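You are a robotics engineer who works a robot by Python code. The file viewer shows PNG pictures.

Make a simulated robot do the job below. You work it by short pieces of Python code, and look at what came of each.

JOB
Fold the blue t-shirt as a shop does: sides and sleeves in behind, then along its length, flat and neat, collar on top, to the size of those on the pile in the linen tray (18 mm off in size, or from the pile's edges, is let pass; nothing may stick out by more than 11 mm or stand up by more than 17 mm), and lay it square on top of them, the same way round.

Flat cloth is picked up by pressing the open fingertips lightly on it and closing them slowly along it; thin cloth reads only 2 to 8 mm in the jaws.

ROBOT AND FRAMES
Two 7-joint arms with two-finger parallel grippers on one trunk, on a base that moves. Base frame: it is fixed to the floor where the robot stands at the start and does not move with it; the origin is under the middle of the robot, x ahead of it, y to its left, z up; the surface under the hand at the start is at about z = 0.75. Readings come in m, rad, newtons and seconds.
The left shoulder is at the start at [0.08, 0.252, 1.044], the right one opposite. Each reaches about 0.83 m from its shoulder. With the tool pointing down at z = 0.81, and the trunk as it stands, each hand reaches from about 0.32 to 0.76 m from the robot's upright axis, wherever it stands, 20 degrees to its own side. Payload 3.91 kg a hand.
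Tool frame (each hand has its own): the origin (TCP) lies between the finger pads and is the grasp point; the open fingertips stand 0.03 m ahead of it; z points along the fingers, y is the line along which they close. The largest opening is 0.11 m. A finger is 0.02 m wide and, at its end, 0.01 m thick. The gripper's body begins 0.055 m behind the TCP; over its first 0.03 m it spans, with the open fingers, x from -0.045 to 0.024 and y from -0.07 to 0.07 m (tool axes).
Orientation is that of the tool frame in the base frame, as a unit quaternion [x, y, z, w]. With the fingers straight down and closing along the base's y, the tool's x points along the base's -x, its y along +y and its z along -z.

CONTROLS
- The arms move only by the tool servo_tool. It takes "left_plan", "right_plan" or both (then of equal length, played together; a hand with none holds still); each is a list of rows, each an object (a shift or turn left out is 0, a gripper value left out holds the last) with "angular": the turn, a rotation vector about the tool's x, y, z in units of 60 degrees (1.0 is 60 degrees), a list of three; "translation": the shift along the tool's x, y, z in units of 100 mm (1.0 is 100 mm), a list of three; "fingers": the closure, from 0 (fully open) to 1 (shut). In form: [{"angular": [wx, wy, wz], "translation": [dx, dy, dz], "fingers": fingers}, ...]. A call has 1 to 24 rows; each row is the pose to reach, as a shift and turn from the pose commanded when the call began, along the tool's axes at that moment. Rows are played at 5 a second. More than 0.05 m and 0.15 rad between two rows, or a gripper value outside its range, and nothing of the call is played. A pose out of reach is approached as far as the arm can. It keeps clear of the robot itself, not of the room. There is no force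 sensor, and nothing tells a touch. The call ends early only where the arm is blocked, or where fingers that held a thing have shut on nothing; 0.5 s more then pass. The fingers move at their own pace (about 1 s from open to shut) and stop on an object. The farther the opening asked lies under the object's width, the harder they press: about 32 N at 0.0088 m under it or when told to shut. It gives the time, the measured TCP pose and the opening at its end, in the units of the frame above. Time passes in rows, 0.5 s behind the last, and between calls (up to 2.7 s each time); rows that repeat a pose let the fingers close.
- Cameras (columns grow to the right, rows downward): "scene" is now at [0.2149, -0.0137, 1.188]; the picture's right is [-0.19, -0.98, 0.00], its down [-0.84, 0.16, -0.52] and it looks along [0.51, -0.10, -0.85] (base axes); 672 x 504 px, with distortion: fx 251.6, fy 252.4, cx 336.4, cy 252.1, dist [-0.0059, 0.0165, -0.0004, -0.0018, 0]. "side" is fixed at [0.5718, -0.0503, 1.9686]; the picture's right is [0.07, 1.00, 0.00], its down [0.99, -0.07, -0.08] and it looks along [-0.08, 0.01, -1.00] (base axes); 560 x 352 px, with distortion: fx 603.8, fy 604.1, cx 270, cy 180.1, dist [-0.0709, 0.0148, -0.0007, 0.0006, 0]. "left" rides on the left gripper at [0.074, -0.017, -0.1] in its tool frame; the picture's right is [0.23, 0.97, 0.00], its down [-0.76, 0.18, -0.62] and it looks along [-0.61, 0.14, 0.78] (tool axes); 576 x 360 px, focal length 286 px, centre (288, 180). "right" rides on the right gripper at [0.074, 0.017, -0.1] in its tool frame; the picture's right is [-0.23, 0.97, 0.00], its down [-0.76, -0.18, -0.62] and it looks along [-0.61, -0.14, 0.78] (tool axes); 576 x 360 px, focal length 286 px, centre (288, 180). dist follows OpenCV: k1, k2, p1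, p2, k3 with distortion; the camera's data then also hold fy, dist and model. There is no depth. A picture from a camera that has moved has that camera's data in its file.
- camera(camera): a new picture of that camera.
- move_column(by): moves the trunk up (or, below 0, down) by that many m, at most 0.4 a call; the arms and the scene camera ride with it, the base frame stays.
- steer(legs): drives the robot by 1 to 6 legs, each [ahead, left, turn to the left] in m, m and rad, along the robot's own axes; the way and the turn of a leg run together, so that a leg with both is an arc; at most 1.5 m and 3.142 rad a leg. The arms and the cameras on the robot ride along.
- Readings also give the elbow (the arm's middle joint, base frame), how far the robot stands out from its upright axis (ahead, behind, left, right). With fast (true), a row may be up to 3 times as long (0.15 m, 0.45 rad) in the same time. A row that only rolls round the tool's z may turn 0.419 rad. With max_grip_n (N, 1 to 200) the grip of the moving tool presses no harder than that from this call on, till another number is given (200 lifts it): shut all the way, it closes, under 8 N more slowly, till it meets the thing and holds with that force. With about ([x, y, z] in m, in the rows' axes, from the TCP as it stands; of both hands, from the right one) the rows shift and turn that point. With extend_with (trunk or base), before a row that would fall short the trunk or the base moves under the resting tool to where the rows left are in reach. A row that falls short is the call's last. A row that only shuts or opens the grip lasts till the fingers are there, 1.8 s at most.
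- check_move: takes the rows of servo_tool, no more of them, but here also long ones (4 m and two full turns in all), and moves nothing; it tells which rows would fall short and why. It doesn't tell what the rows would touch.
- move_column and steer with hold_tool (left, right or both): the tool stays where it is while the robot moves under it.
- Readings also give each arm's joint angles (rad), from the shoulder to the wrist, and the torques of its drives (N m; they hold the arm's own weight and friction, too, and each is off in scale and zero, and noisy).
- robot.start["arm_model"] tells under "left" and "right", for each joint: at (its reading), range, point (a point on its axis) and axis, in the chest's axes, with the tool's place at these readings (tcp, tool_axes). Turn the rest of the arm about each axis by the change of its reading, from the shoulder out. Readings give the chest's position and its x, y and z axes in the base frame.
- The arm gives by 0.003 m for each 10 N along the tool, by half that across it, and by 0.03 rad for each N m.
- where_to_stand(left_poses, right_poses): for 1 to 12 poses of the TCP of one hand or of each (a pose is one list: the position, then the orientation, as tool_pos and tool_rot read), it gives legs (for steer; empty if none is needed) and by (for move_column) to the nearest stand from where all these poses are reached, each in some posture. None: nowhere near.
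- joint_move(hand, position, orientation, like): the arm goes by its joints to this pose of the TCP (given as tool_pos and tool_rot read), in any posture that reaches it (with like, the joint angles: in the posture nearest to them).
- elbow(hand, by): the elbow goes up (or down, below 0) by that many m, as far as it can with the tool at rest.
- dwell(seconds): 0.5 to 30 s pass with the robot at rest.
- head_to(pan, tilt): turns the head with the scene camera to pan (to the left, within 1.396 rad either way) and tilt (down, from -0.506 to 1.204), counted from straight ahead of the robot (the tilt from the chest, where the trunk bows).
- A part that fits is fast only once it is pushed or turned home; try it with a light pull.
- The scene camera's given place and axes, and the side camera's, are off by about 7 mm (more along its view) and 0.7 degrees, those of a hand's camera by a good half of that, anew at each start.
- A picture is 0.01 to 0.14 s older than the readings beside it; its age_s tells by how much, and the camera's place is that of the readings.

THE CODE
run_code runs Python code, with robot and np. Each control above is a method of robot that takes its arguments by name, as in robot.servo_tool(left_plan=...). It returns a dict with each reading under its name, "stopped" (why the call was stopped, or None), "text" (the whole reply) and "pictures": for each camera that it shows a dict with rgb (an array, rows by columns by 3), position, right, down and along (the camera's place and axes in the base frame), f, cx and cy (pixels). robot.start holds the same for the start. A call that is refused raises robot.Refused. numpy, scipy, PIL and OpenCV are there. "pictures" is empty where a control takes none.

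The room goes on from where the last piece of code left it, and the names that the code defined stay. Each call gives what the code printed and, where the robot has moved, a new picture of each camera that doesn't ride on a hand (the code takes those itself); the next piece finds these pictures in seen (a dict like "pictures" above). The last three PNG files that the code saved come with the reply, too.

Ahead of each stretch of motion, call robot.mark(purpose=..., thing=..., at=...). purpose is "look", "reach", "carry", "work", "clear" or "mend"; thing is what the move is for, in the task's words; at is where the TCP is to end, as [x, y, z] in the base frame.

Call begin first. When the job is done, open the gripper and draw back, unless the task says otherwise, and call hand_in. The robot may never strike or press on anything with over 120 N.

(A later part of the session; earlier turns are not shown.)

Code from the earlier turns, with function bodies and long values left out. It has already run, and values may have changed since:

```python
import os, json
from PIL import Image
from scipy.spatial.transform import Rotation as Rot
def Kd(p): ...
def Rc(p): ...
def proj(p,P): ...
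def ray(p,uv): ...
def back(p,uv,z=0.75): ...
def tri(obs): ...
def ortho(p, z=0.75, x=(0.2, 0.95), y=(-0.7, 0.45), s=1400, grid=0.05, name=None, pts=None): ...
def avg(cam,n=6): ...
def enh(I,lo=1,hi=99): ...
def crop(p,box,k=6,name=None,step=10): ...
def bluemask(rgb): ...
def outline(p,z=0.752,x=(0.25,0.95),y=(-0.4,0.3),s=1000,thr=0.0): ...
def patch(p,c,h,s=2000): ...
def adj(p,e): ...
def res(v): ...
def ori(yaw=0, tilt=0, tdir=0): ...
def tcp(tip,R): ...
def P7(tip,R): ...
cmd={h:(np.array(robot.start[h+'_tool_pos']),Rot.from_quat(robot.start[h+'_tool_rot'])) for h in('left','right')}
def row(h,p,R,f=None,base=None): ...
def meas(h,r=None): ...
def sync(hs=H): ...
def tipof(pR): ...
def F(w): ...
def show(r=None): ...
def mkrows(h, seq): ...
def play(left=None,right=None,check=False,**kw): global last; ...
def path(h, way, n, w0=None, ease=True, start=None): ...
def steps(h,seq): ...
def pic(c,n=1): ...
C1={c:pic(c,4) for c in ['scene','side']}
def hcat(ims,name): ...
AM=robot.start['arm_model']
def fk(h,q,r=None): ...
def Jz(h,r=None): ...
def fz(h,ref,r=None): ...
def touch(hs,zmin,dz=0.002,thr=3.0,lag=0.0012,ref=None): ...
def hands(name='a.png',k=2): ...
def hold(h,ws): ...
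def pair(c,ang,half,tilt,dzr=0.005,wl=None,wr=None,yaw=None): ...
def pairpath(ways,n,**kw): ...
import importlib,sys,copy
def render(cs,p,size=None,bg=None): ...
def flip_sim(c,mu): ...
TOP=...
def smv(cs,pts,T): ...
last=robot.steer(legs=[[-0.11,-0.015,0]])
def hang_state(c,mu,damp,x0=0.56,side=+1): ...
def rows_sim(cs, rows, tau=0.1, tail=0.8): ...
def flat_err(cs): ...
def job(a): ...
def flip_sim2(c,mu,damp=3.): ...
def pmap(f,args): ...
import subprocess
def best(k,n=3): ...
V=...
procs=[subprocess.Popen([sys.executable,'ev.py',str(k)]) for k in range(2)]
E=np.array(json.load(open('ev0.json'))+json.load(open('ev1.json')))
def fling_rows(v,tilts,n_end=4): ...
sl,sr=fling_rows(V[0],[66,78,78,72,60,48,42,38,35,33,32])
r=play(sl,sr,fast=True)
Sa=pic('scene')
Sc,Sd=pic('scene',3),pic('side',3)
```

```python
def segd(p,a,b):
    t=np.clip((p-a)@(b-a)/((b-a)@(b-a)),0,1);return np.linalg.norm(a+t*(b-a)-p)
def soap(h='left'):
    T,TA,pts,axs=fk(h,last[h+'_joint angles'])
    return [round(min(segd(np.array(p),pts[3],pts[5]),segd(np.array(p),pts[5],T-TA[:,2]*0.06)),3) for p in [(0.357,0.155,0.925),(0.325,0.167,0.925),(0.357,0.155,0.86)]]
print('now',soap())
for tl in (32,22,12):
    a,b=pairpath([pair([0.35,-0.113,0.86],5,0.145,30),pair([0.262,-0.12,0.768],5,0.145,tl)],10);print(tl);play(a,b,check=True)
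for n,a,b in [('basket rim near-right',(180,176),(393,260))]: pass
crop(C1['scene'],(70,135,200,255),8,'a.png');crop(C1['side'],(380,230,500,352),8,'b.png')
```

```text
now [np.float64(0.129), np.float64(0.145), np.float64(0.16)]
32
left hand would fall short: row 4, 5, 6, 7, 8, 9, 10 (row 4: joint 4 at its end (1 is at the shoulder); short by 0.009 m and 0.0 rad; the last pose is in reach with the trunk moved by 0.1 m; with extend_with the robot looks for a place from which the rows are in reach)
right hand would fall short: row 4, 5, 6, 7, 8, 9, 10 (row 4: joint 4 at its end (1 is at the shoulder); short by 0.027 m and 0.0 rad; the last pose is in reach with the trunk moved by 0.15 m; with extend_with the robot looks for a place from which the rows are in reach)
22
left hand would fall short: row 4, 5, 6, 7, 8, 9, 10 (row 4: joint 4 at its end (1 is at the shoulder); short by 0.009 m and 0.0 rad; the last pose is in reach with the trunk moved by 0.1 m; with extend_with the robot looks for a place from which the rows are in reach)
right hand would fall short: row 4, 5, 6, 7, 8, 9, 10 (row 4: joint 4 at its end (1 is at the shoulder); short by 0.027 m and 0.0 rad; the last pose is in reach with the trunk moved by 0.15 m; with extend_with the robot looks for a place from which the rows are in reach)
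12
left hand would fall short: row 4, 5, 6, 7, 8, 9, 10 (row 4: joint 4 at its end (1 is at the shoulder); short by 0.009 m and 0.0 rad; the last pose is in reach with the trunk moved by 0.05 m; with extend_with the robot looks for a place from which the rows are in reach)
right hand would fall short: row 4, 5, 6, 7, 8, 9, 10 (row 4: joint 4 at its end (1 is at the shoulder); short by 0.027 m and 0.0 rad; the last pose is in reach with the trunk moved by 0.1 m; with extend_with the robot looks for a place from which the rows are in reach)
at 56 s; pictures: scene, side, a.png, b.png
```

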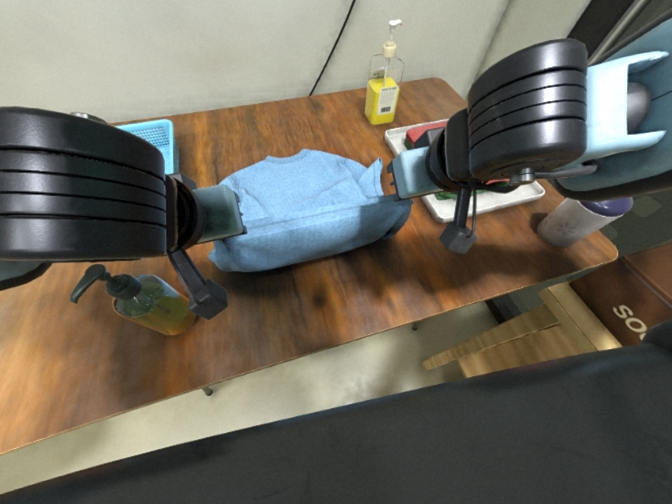

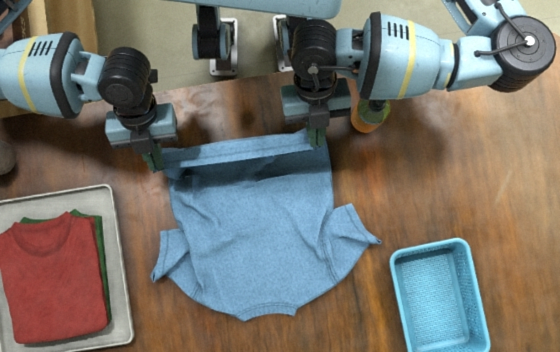

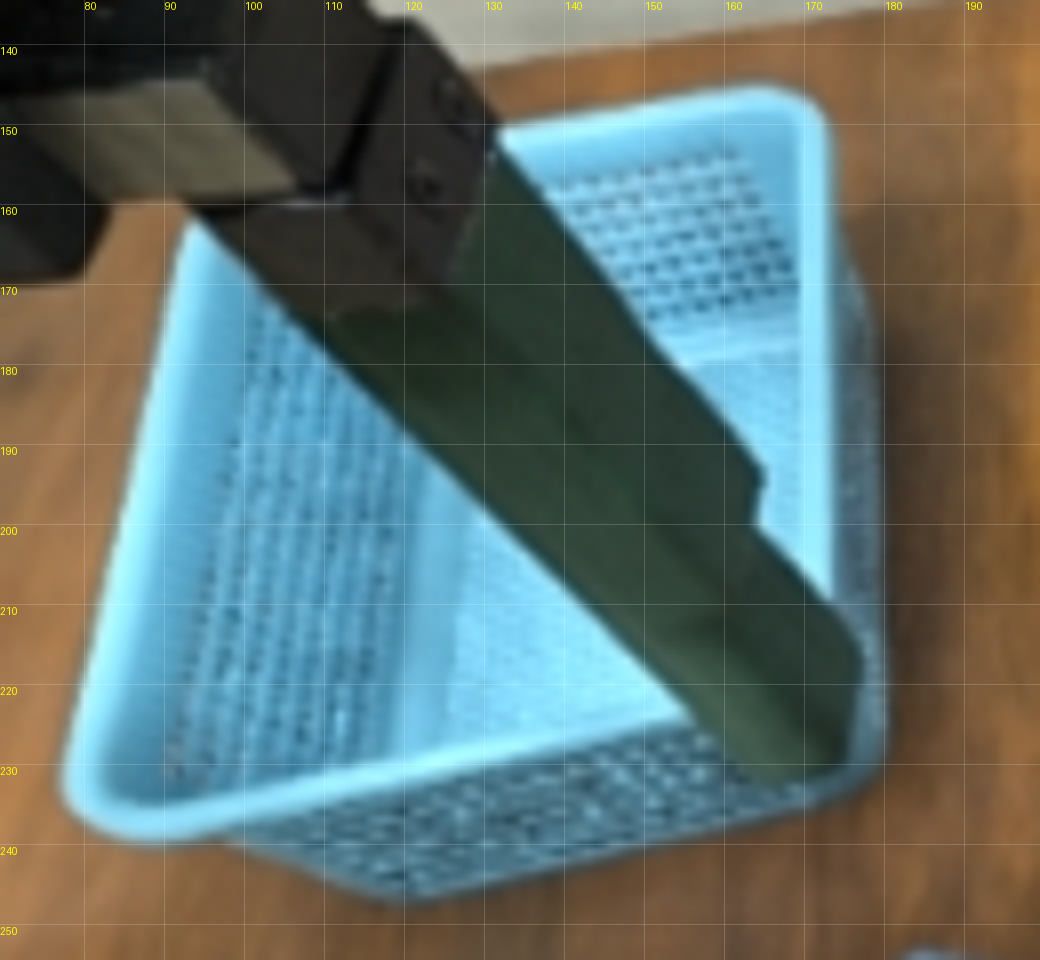

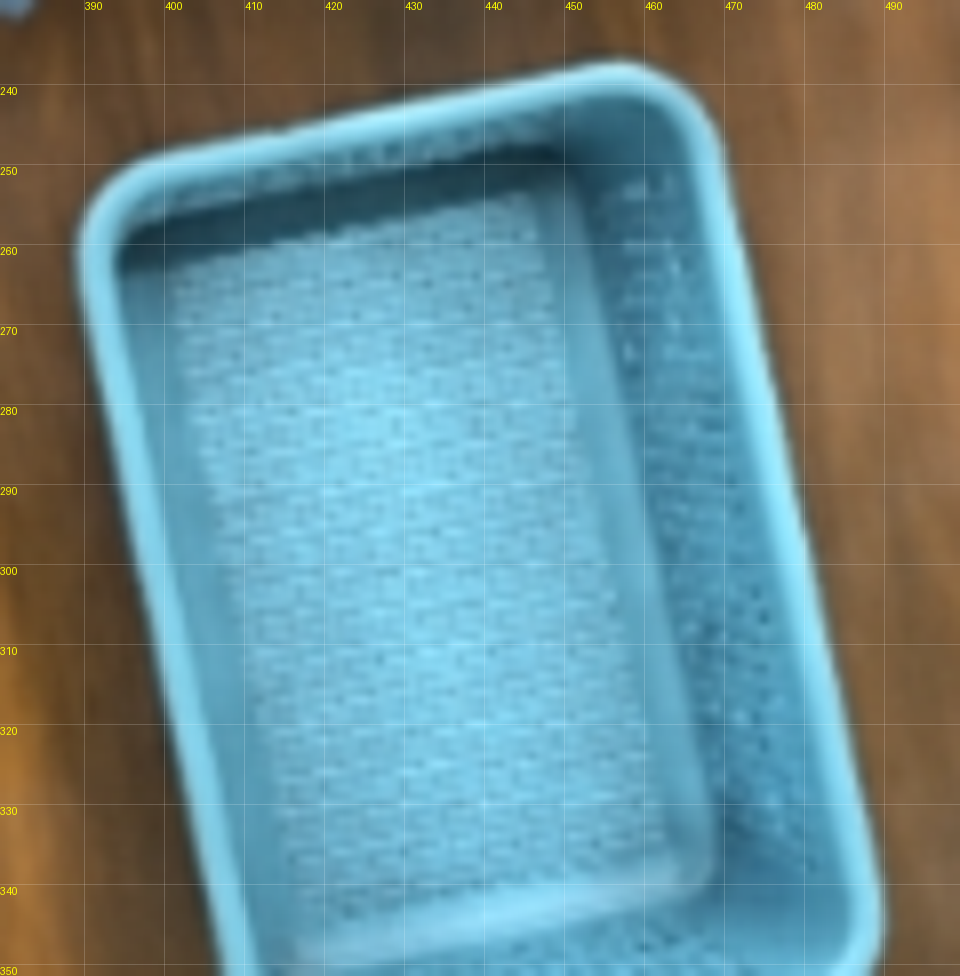

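```python
print('basket rim',tri([(C1['scene'],(81,236.5)),(C1['side'],(465,241.5))]))
def ik(h,tip,R,q0,r=None):
    q=np.array(q0,float);rg=np.array(AM[h]['range']);p=tcp(tip,R)
    for it in range(30):
        T,TA,pts,axs=fk(h,q,r);e=np.r_[p-T,(R*Rot.from_matrix(TA).inv()).as_rotvec()]
        if np.abs(e).max()<2e-4:break
        J=np.vstack([np.cross(axs,T-pts).T,axs.T]);q=np.clip(q+J.T@np.linalg.solve(J@J.T+1e-4*np.eye(6),e),rg[:,0],rg[:,1])
    return q,np.abs(e).max()
def predict(h,seq,obst=[(0.357,0.155,0.925),(0.325,0.167,0.925)]):
    q=last[h+'_joint angles'];out=[]
    for t,R,w in seq:
        q,e=ik(h,t,R,q);T,TA,pts,axs=fk(h,q)
        out.append(round(min(min(segd(np.array(p),pts[3],pts[5]),segd(np.array(p),pts[5],T-TA[:,2]*0.06)) for p in obst),3))
    return np.array(out),np.round(pts[3],3),np.round(q,2),round(e,4)
sl,sr=pairpath([pair([0.35,-0.116,0.85],5,0.145,18),pair([0.262,-0.122,0.772],5,0.145,8)],10);play(sl,sr,check=True)
print(steps('left',sl),predict('left',sl))
```

```text
basket rim (array([0.62046774, 0.31894375, 0.80799511]), [array([-0.4,  0.2]), array([-0.2,  0.2])])
left hand would fall short: row 8, 9, 10 (row 8: joint 4 at its end (1 is at the shoulder); short by 0.021 m and 0.035 rad; the last pose is in reach with the trunk moved by 0.05 m; with extend_with the robot looks for a place from which the rows are in reach)
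right hand would fall short: row 6, 7, 8, 9, 10 (row 6: joint 4 at its end (1 is at the shoulder); short by 0.016 m and 0.017 rad; the last pose is in reach with the trunk moved by 0.1 m; with extend_with the robot looks for a place from which the rows are in reach)
(np.float64(0.025), 0.066) (array([0.129, 0.129, 0.131, 0.134, 0.126, 0.115, 0.103, 0.089, 0.078,
       0.07 ]), array([0.341, 0.303, 0.985]), array([ 1.97,  0.48, -1.66,  2.51,  1.22, -1.69,  2.15]), np.float64(0.0318))
at 56 s; pictures: scene, side
```

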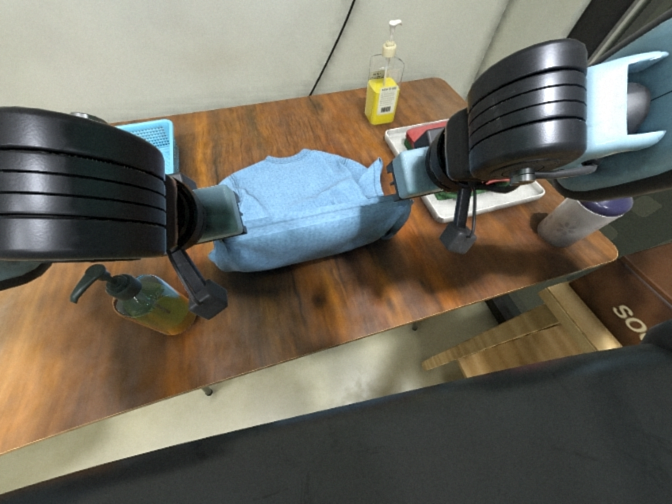

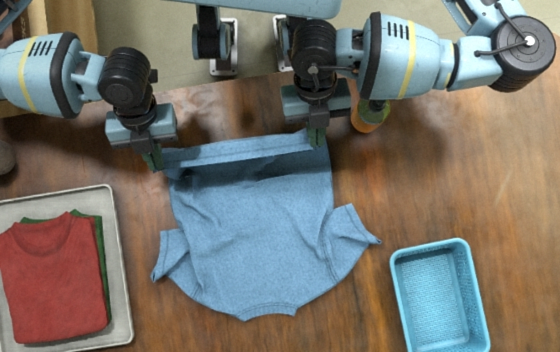

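```python
for x,tl in [(0.215,40),(0.12,40),(0.05,40)]:
    a,b=pair([x,-0.12,0.78],5,0.145,tl)
    r=robot.where_to_stand(left_poses=[P7(a[0],a[1])],right_poses=[P7(b[0],b[1])]);print(x,r['legs'],r['by'])
def shifted(dx,dy=0):
    r=dict(last);r['chest position']=list(np.array(last['chest position'])+[dx,dy,0]);return r
for dx in (-0.18,-0.21):
  for h,i in (('left',0),('right',1)):
    q=last[h+'_joint angles'];r=shifted(dx)
    for w in [pair([0.435,-0.108,0.885],5,0.145,32),pair([0.33,-0.115,0.845],5,0.145,34),pair([0.215,-0.125,0.785],5,0.145,40)]:
        q,e=ik(h,w[i][0],w[i][1],q,r);T,TA,pts,axs=fk(h,q,r)
        print(dx,h,np.round(q,2),round(e,4),np.round(pts[3],2),[round(segd(np.array(p),pts[3],pts[5]),3) for p in [(0.357,0.155,0.925),(0.325,0.167,0.925)]])
```

```text
0.215 [] 0.2
0.12 [[-0.15, 0.0, 0.0]] 0.2
0.05 [[-0.15, -0.15, 0.0]] 0.2
-0.18 left [ 2.2   0.47 -1.55  1.67  1.08 -1.45  1.31] 0.0001 [0.17 0.3  1.06] [np.float64(0.176), np.float64(0.163)]
-0.18 left [ 2.15  0.55 -1.62  2.09  0.95 -1.57  1.65] 0.0 [0.16 0.32 1.04] [np.float64(0.208), np.float64(0.183)]
-0.18 left [ 2.02  0.45 -1.82  2.43  0.65 -1.82  2.06] 0.0001 [0.17 0.29 0.99] [np.float64(0.235), np.float64(0.202)]
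-0.18 right [ 2.19  0.65 -1.53  1.64 -1.98  1.29 -2.18] 0.0 [ 0.14 -0.5   1.06] [np.float64(0.445), np.float64(0.456)]
-0.18 right [ 2.14  0.84 -1.59  2.11 -2.16  1.34 -1.88] 0.0 [ 0.1  -0.55  1.04] [np.float64(0.459), np.float64(0.462)]
-0.18 right [ 1.97  0.98 -1.75  2.51 -2.61  1.44 -1.56] 0.0194 [ 0.06 -0.59  1.  ] [np.float64(0.512), np.float64(0.507)]
-0.21 left [ 2.19  0.43 -1.55  1.53  1.08 -1.41  1.23] 0.0 [0.14 0.29 1.06] [np.float64(0.181), np.float64(0.168)]
-0.21 left [ 2.15  0.53 -1.62  1.99  0.95 -1.52  1.57] 0.0 [0.13 0.32 1.04] [np.float64(0.216), np.float64(0.192)]
-0.21 left [ 2.03  0.48 -1.8   2.35  0.65 -1.74  1.97] 0.0 [0.13 0.3  1.  ] [np.float64(0.259), np.float64(0.227)]
-0.21 right [ 2.19  0.59 -1.53  1.5  -1.96  1.26 -2.27] 0.0001 [ 0.12 -0.49  1.06] [np.float64(0.445), np.float64(0.456)]
-0.21 right [ 2.14  0.8  -1.59  2.   -2.14  1.3  -1.95] 0.0 [ 0.08 -0.54  1.04] [np.float64(0.459), np.float64(0.462)]
-0.21 right [ 1.98  0.96 -1.73  2.44 -2.57  1.38 -1.62] 0.0 [ 0.04 -0.58  1.  ] [np.float64(0.515), np.float64(0.509)]
at 56 s; pictures: scene, side
```

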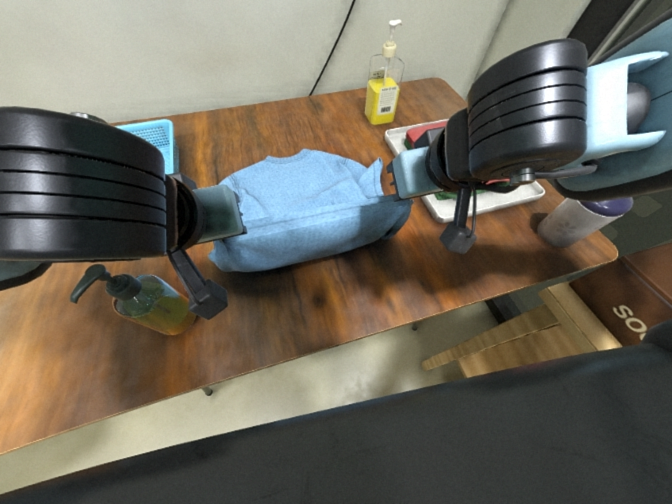

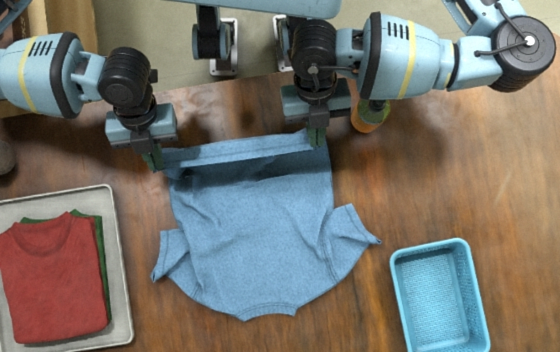

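```python
robot.mark(purpose='work',thing='blue t-shirt, laying the hem down',at=[0.19,0.02,0.81])
last=robot.steer(legs=[[-0.21,0,0]],hold_tool='both'); show(); sync()
sl,sr=pairpath([pair([0.33,-0.116,0.85],5,0.146,34),pair([0.222,-0.125,0.785],5,0.147,40)],10);c=play(sl,sr,check=True)
if 'every row' in c['text'] and not last['stopped']:
    r=play(sl,sr);show()
    Sc,Sd=pic('scene',2),pic('side',2)
    ortho(Sd,0.754,(0.12,0.80),(-0.42,0.26),1900,0.05,'a.png');Hl,Hr=hands('c.png')
```

```text
t 60.6 stopped None base [-0.2554, -0.0763, 0.001]
left tip [0.421  0.0369 0.8844] err mm [-1.7  0.9 -0.5] rot [-0.002  0.005 -0.   ] w 0.0032 elb [0.1399, 0.2881, 1.0578] q [2.2, 0.43, -1.55, 1.53, 1.09, -1.41, 1.22] tq [25.18, 0.2, 4.76, -2.11, -0.6, -0.13, -0.09]
right tip [ 0.4473 -0.2519  0.8899] err mm [-0.9  1.  -0.1] rot [ 0.002 -0.003 -0.006] w 0.0029 elb [0.118, -0.485, 1.054] q [2.18, 0.58, -1.52, 1.49, -1.97, 1.26, -2.26] tq [21.21, 0.15, 7.73, -2.35, -0.25, -0.32, 0.17]
every row is in reach
t 63.0 stopped None base [-0.2555, -0.0763, 0.001]
left tip [0.2082 0.0213 0.785 ] err mm [-0.9  0.   0.1] rot [-0.002  0.006 -0.005] w 0.0029 elb [0.1268, 0.3109, 0.991] q [2.0, 0.5, -1.76, 2.33, 0.64, -1.73, 1.92] tq [18.02, -0.73, 4.21, 0.07, -0.41, -0.47, -0.19]
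right tip [ 0.2337 -0.2711  0.7906] err mm [-1.   0.3  0.6] rot [ 0.001  0.003 -0.002] w 0.0029 elb [0.0321, -0.584, 0.994] q [1.93, 0.97, -1.66, 2.41, -2.55, 1.38, -1.66] tq [13.11, 0.77, 5.62, -0.16, -0.4, 0.1, 0.07]
at 63 s; pictures: scene, side, a.png, c.png
```

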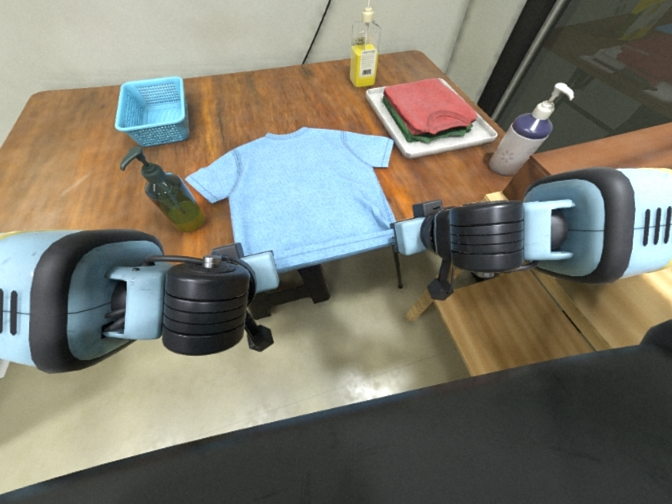

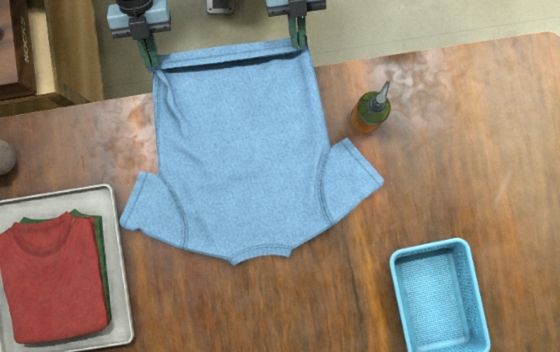

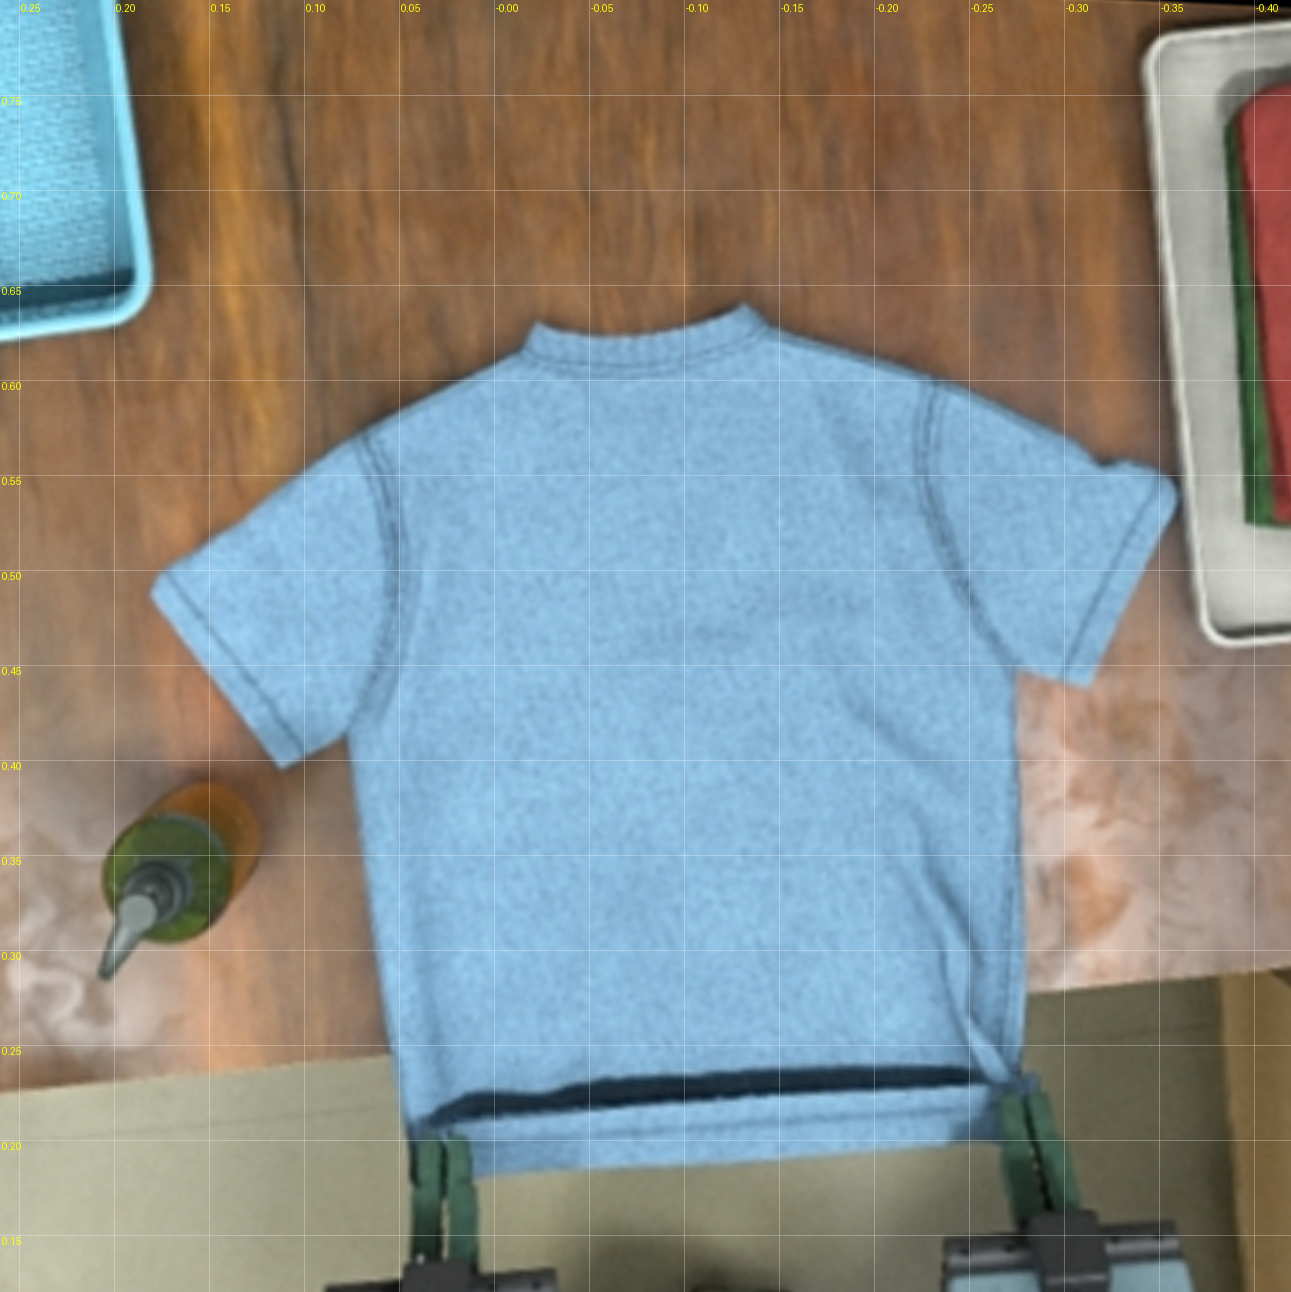

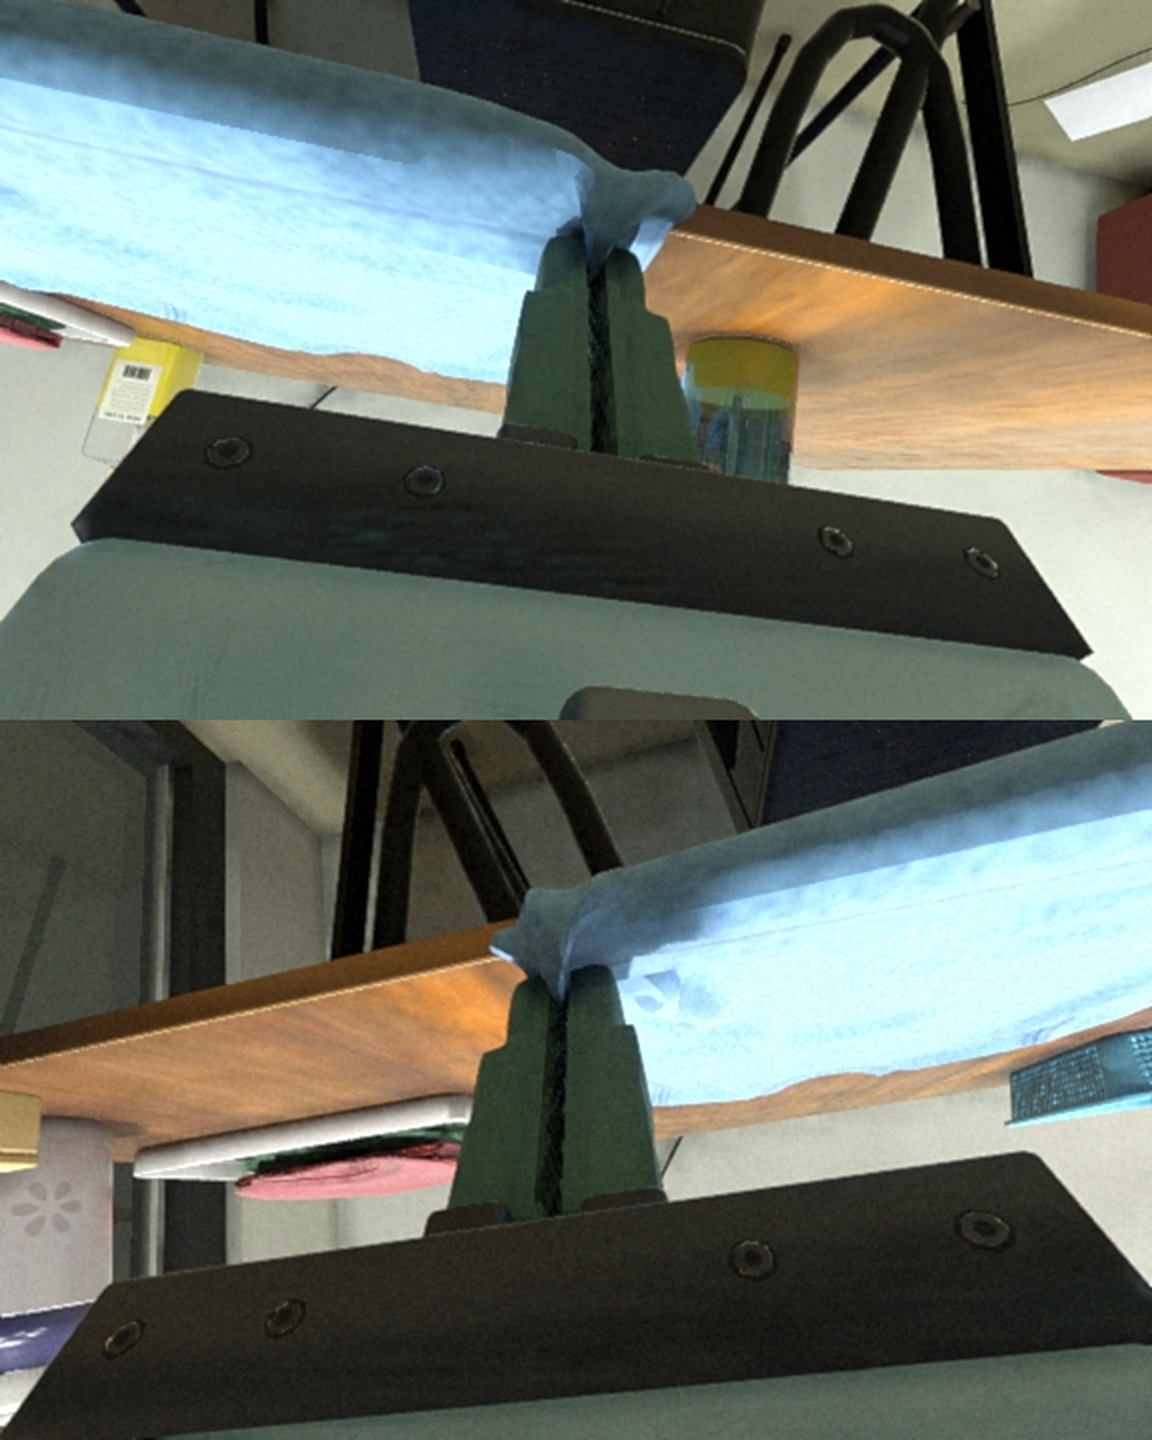

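```python
src4='''
import os
os.environ['OMP_NUM_THREADS']='1';os.environ['OPENBLAS_NUM_THREADS']='1'
import numpy as np,sys,json,cl,pickle
def sidefold(c,mu,far,hf=0.8,over=0.0,near=(0.012,0.16),f=0.095):
    cs=cl.Cloth(c,mu,h=0.018,ks=100,damp=3.);cs.dt=4e-4
    cs.x=np.c_[0.30+cs.U[:,0],-0.09+cs.U[:,1],np.zeros(len(cs.U))]
    pins=[]
    for q in (near,far):
        i=cs.near(q);u,v=cs.U[i][0];r=v-f
        th=np.linspace(0,np.pi,30);P=np.c_[np.full(30,0.30+u),-0.09+f+r*np.cos(th)-over*r*np.sin(th)**2*(th>np.pi/2),hf*r*np.sin(th)+0.008*th/np.pi]
        pins.append((i,P))
    cs.run(2.5,[(i,(lambda P:(lambda t:np.array([np.interp(t*29,np.arange(30),P[:,k]) for k in range(3)])))(P)) for i,P in pins])
    cs.run(0.5,[(i,cl.poly([P[-1],P[-1]])) for i,P in pins]);a=cs.x.copy();cs.run(1.0);return cs.U,cs.T,a,cs.x
if __name__=='__main__':
    k=int(sys.argv[1]);A=json.load(open('sf.json'))
    pickle.dump([sidefold(*a) for a in A[k::2]],open('sf%d.pkl'%k,'wb'))
'''
open('sf.py','w').write(src4)
import pickle,types
def runsf(A):
    json.dump(A,open('sf.json','w'));ps=[subprocess.Popen([sys.executable,'sf.py',str(k)]) for k in range(2)]
    for p in ps:p.wait()
    out=[None]*len(A)
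    for k in range(2):out[k::2]=pickle.load(open('sf%d.pkl'%k,'rb'))
    return out
def rsf(o,which=2):
    U,T=o[:2];x=o[which].copy();N=np.cross(x[T[:,1]]-x[T[:,0]],x[T[:,2]]-x[T[:,0]])
    x[:,2]+=0.002*np.clip((U[:,1]-0.09)/0.02,0,1)
    im=render(types.SimpleNamespace(x=x,T=T),TOP)[50:350,80:340].copy()
    for v in (0.095,-0.095,0):
        u=int(proj(TOP,[0.5,-0.09+v,0.752])[0])-80;im[::4,u]=(255,0,0)
    return im
fars=[(0.425,0.19),(0.375,0.255),(0.335,0.235),(0.36,0.215),(0.30,0.205),(0.34,0.19)]
o=runsf([[c,0.4,f] for c in (0.0165,0.02) for f in fars])
Image.fromarray(np.vstack([np.hstack([rsf(q,w) for q in o[i*6:i*6+6]]) for i in range(2) for w in (2,3)])).save('a.png')
```

```text
at 63 s; pictures: a.png
```

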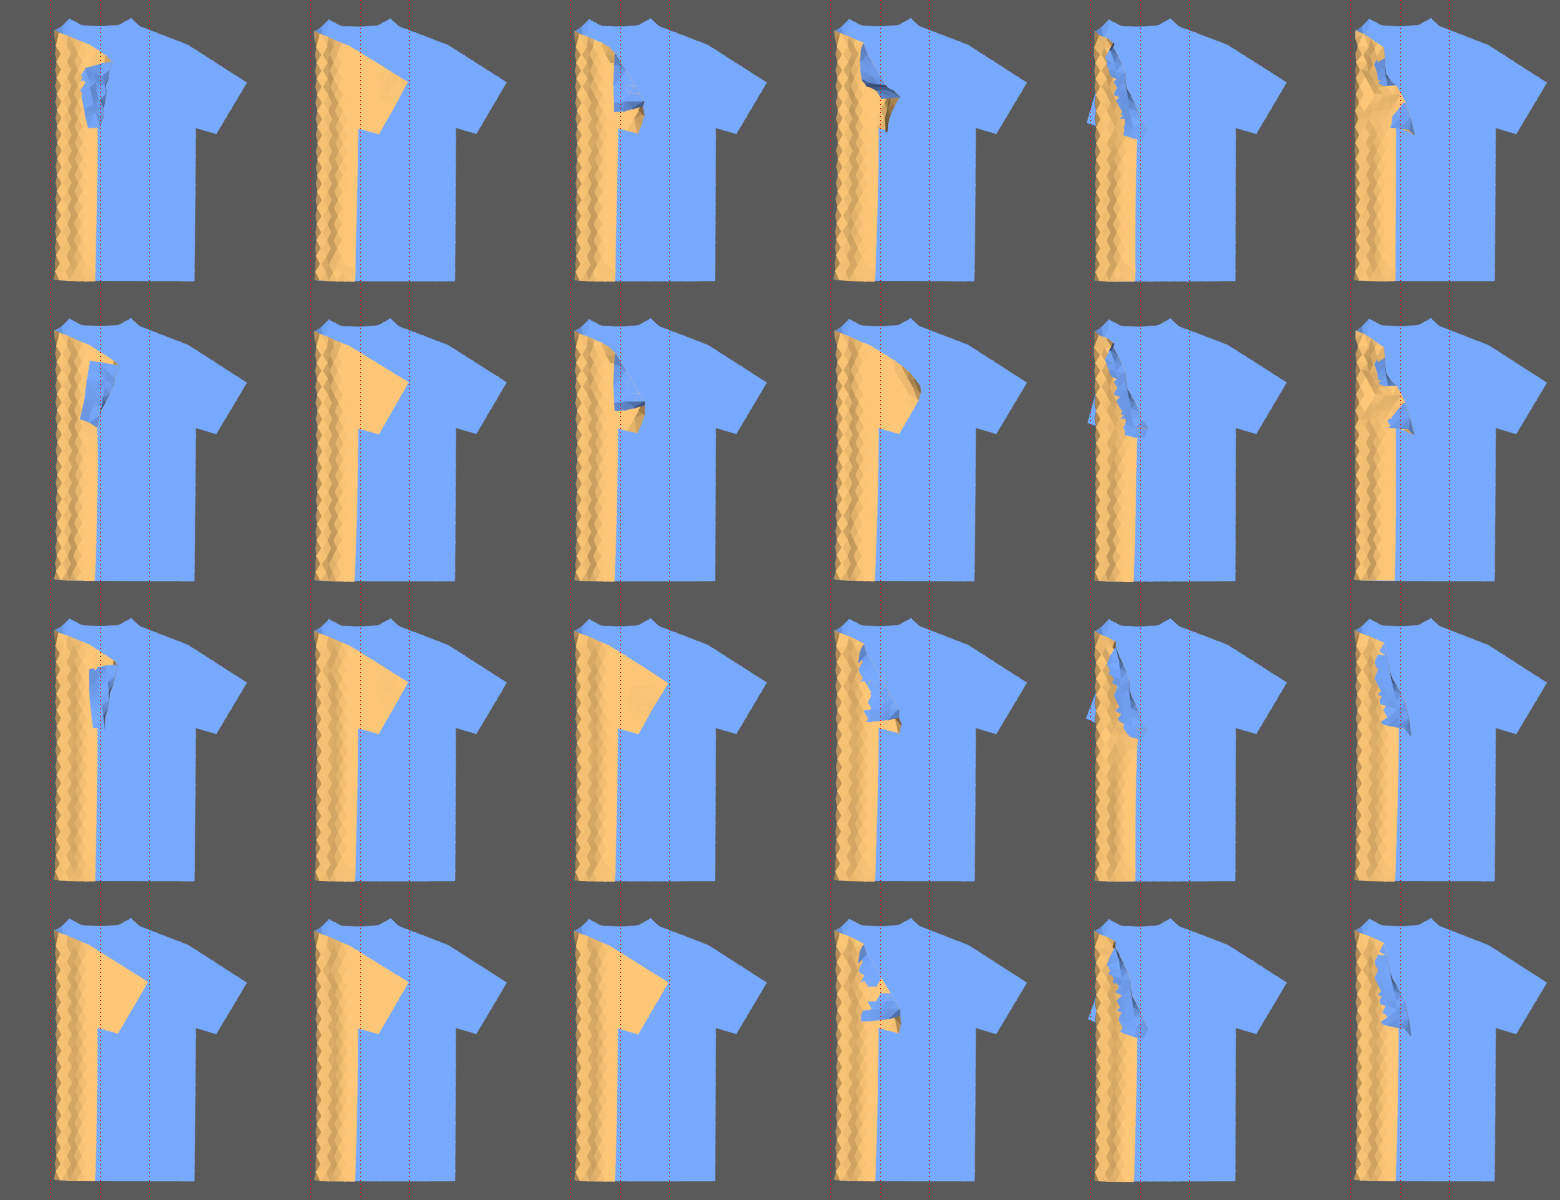

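```python
robot.mark(purpose='reach',thing='right shoulder of the blue t-shirt',at=[0.56,-0.243,0.785])
t,R=tipof(cmd['right']),cmd['right'][1]
Rs=ori(5,38,5)
s1=[(t,R,0.025),(t+[-0.003,0,0.004],R,0.042)]
sr=s1+path('right',[([0.25,-0.27,0.85],R,0.042),([0.48,-0.25,0.84],Rs,0.042),([0.578,-0.240,0.775],Rs,0.042)],15,w0=0.042,start=s1[-1][:2])
print(steps('right',sr));c=play(None,sr,check=True)
if 'every row' in c['text']:
    r=play(None,sr);show()
    Sc,Sd=pic('scene',2),pic('side',2)
    ortho(Sd,0.754,(0.12,0.80),(-0.42,0.26),1900,0.05,'a.png');Hl,Hr=hands('c.png')
```

```text
(np.float64(0.042), 0.005)
every row is in reach
t 67.4 stopped None base [-0.2555, -0.0763, 0.001]
left tip [0.2087 0.0213 0.7852] err mm [-0.4  0.   0.3] rot [-0.002  0.006 -0.005] w 0.0029 elb [0.1282, 0.3101, 0.994] q [2.01, 0.5, -1.77, 2.33, 0.65, -1.72, 1.92] tq [18.26, -0.51, 3.96, 0.5, -0.59, -0.27, -0.06]
right tip [ 0.5775 -0.2395  0.7755] err mm [-0.6  0.5  0.5] rot [-0.001 -0.004  0.003] w 0.0419 elb [0.1533, -0.352, 0.989] q [1.99, 0.17, -1.52, 0.6, -1.97, 0.83, -2.67] tq [24.32, -0.59, 3.45, -0.54, -0.14, -0.65, 0.19]
at 67 s; pictures: scene, side, a.png, c.png
```

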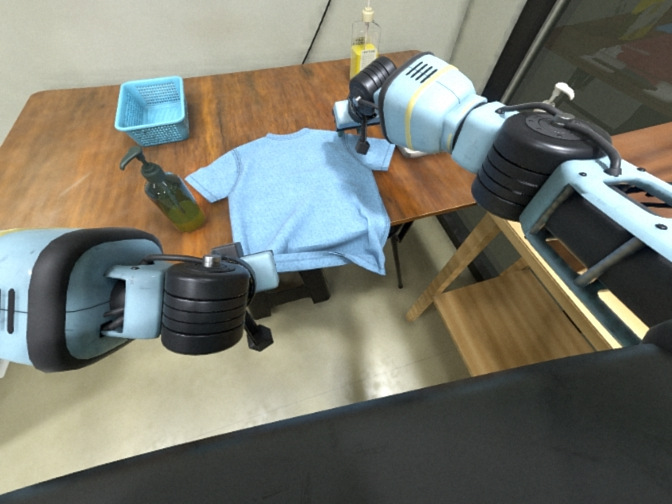

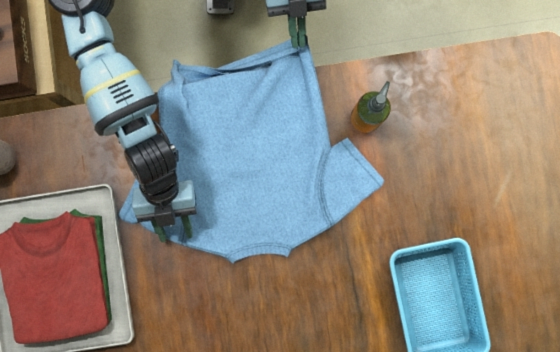

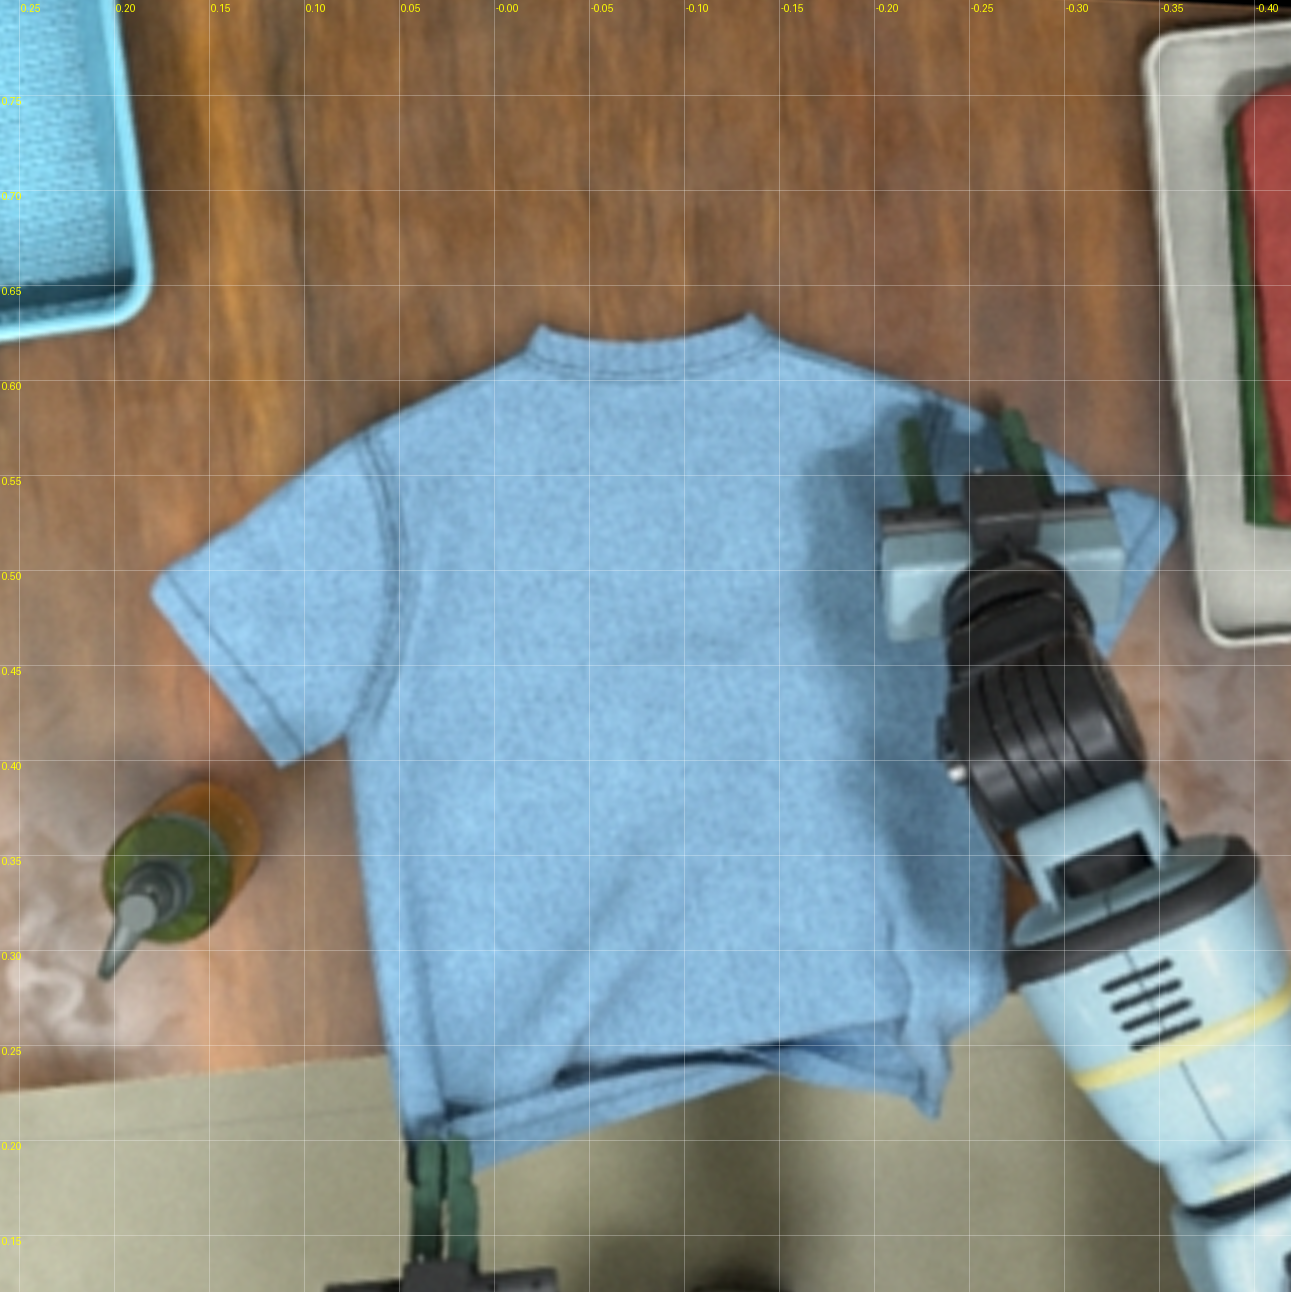

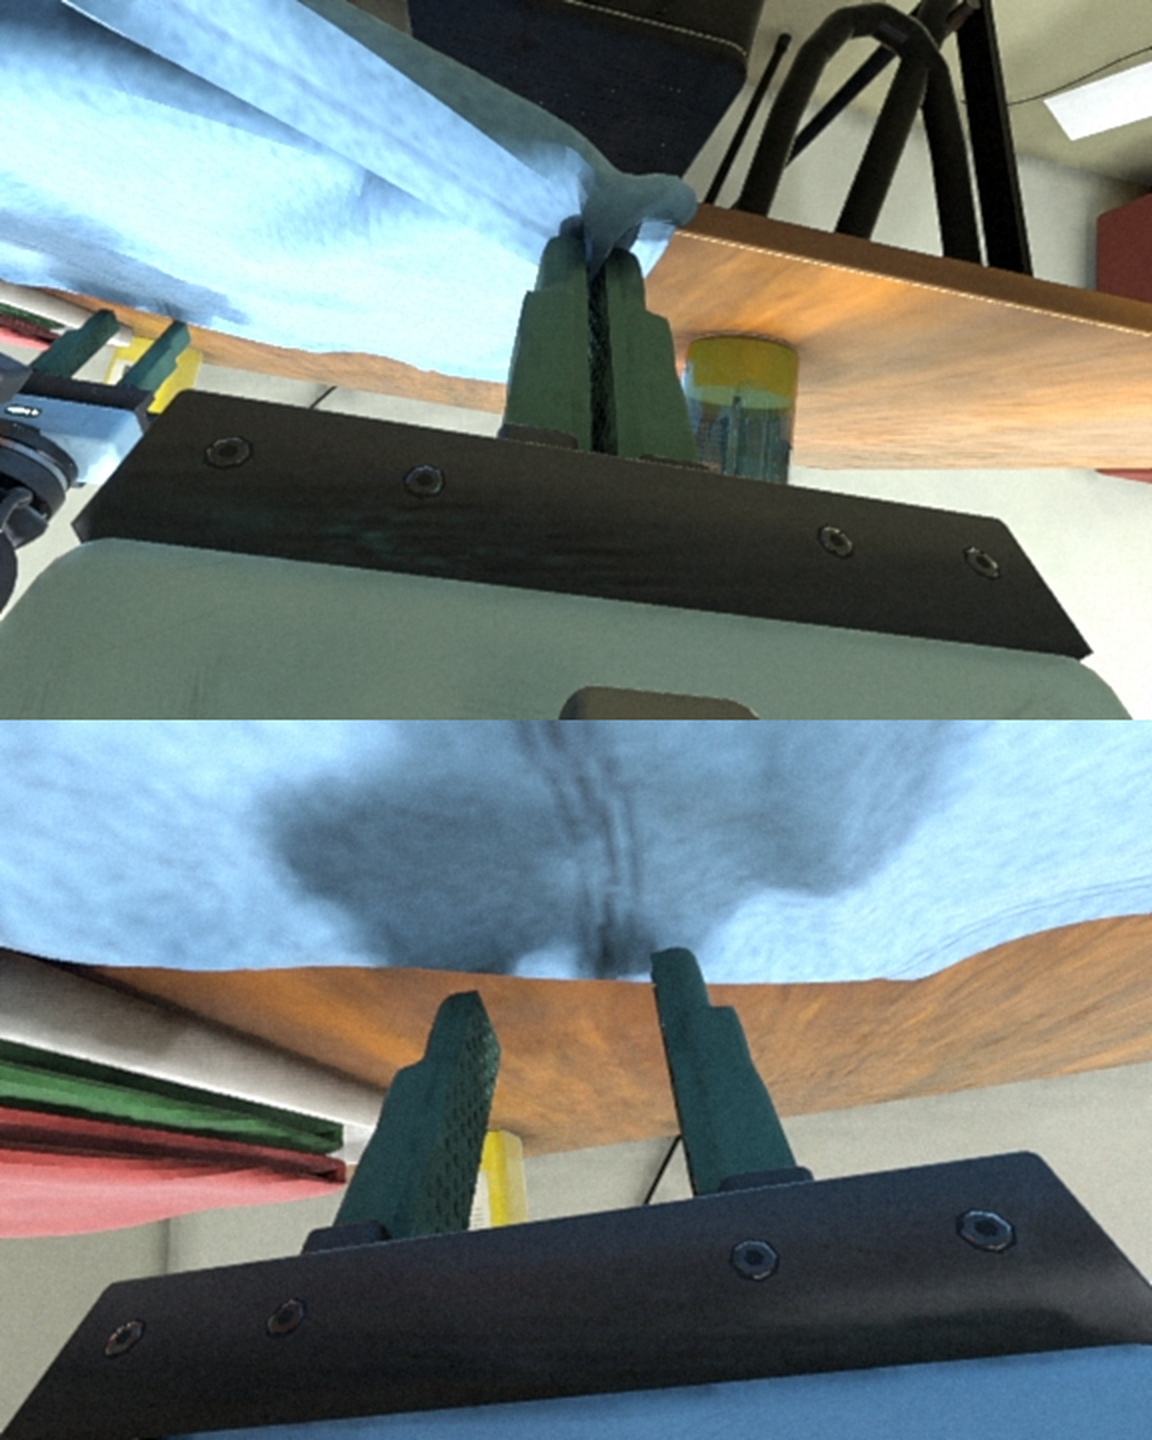

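```python
r=play(None,path('right',[([0.570,-0.232,0.765],Rs,None)],2)); ref=last
touch(['right'],0.750)
CL=[0.034,0.027,0.020,0.013,0.0]
r=play(None,hold('right',CL));show()
Hl,Hr=hands('c.png')
```

```text
right z 0.7630 lag 0.1 mm  F 0.2
right z 0.7610 lag 0.6 mm  F 1.9
right z 0.7590 lag 2.3 mm  F 5.4
t 77.1 stopped None base [-0.2555, -0.0763, 0.001]
left tip [0.2084 0.0215 0.7854] err mm [-0.7  0.2  0.5] rot [-0.002  0.006 -0.005] w 0.0029 elb [0.128, 0.3109, 0.994] q [2.01, 0.5, -1.77, 2.33, 0.65, -1.72, 1.92] tq [17.92, -1.14, 4.05, 0.36, -0.58, -0.26, -0.08]
right tip [ 0.5694 -0.2312  0.7618] err mm [-0.8  0.8  2.7] rot [-0.001 -0.008  0.003] w 0.0048 elb [0.151, -0.3592, 0.982] q [1.97, 0.19, -1.54, 0.67, -2.01, 0.82, -2.59] tq [19.99, -0.3, 2.99, -1.53, 0.07, 0.1, 0.1]
at 77 s; pictures: scene, side, c.png
```

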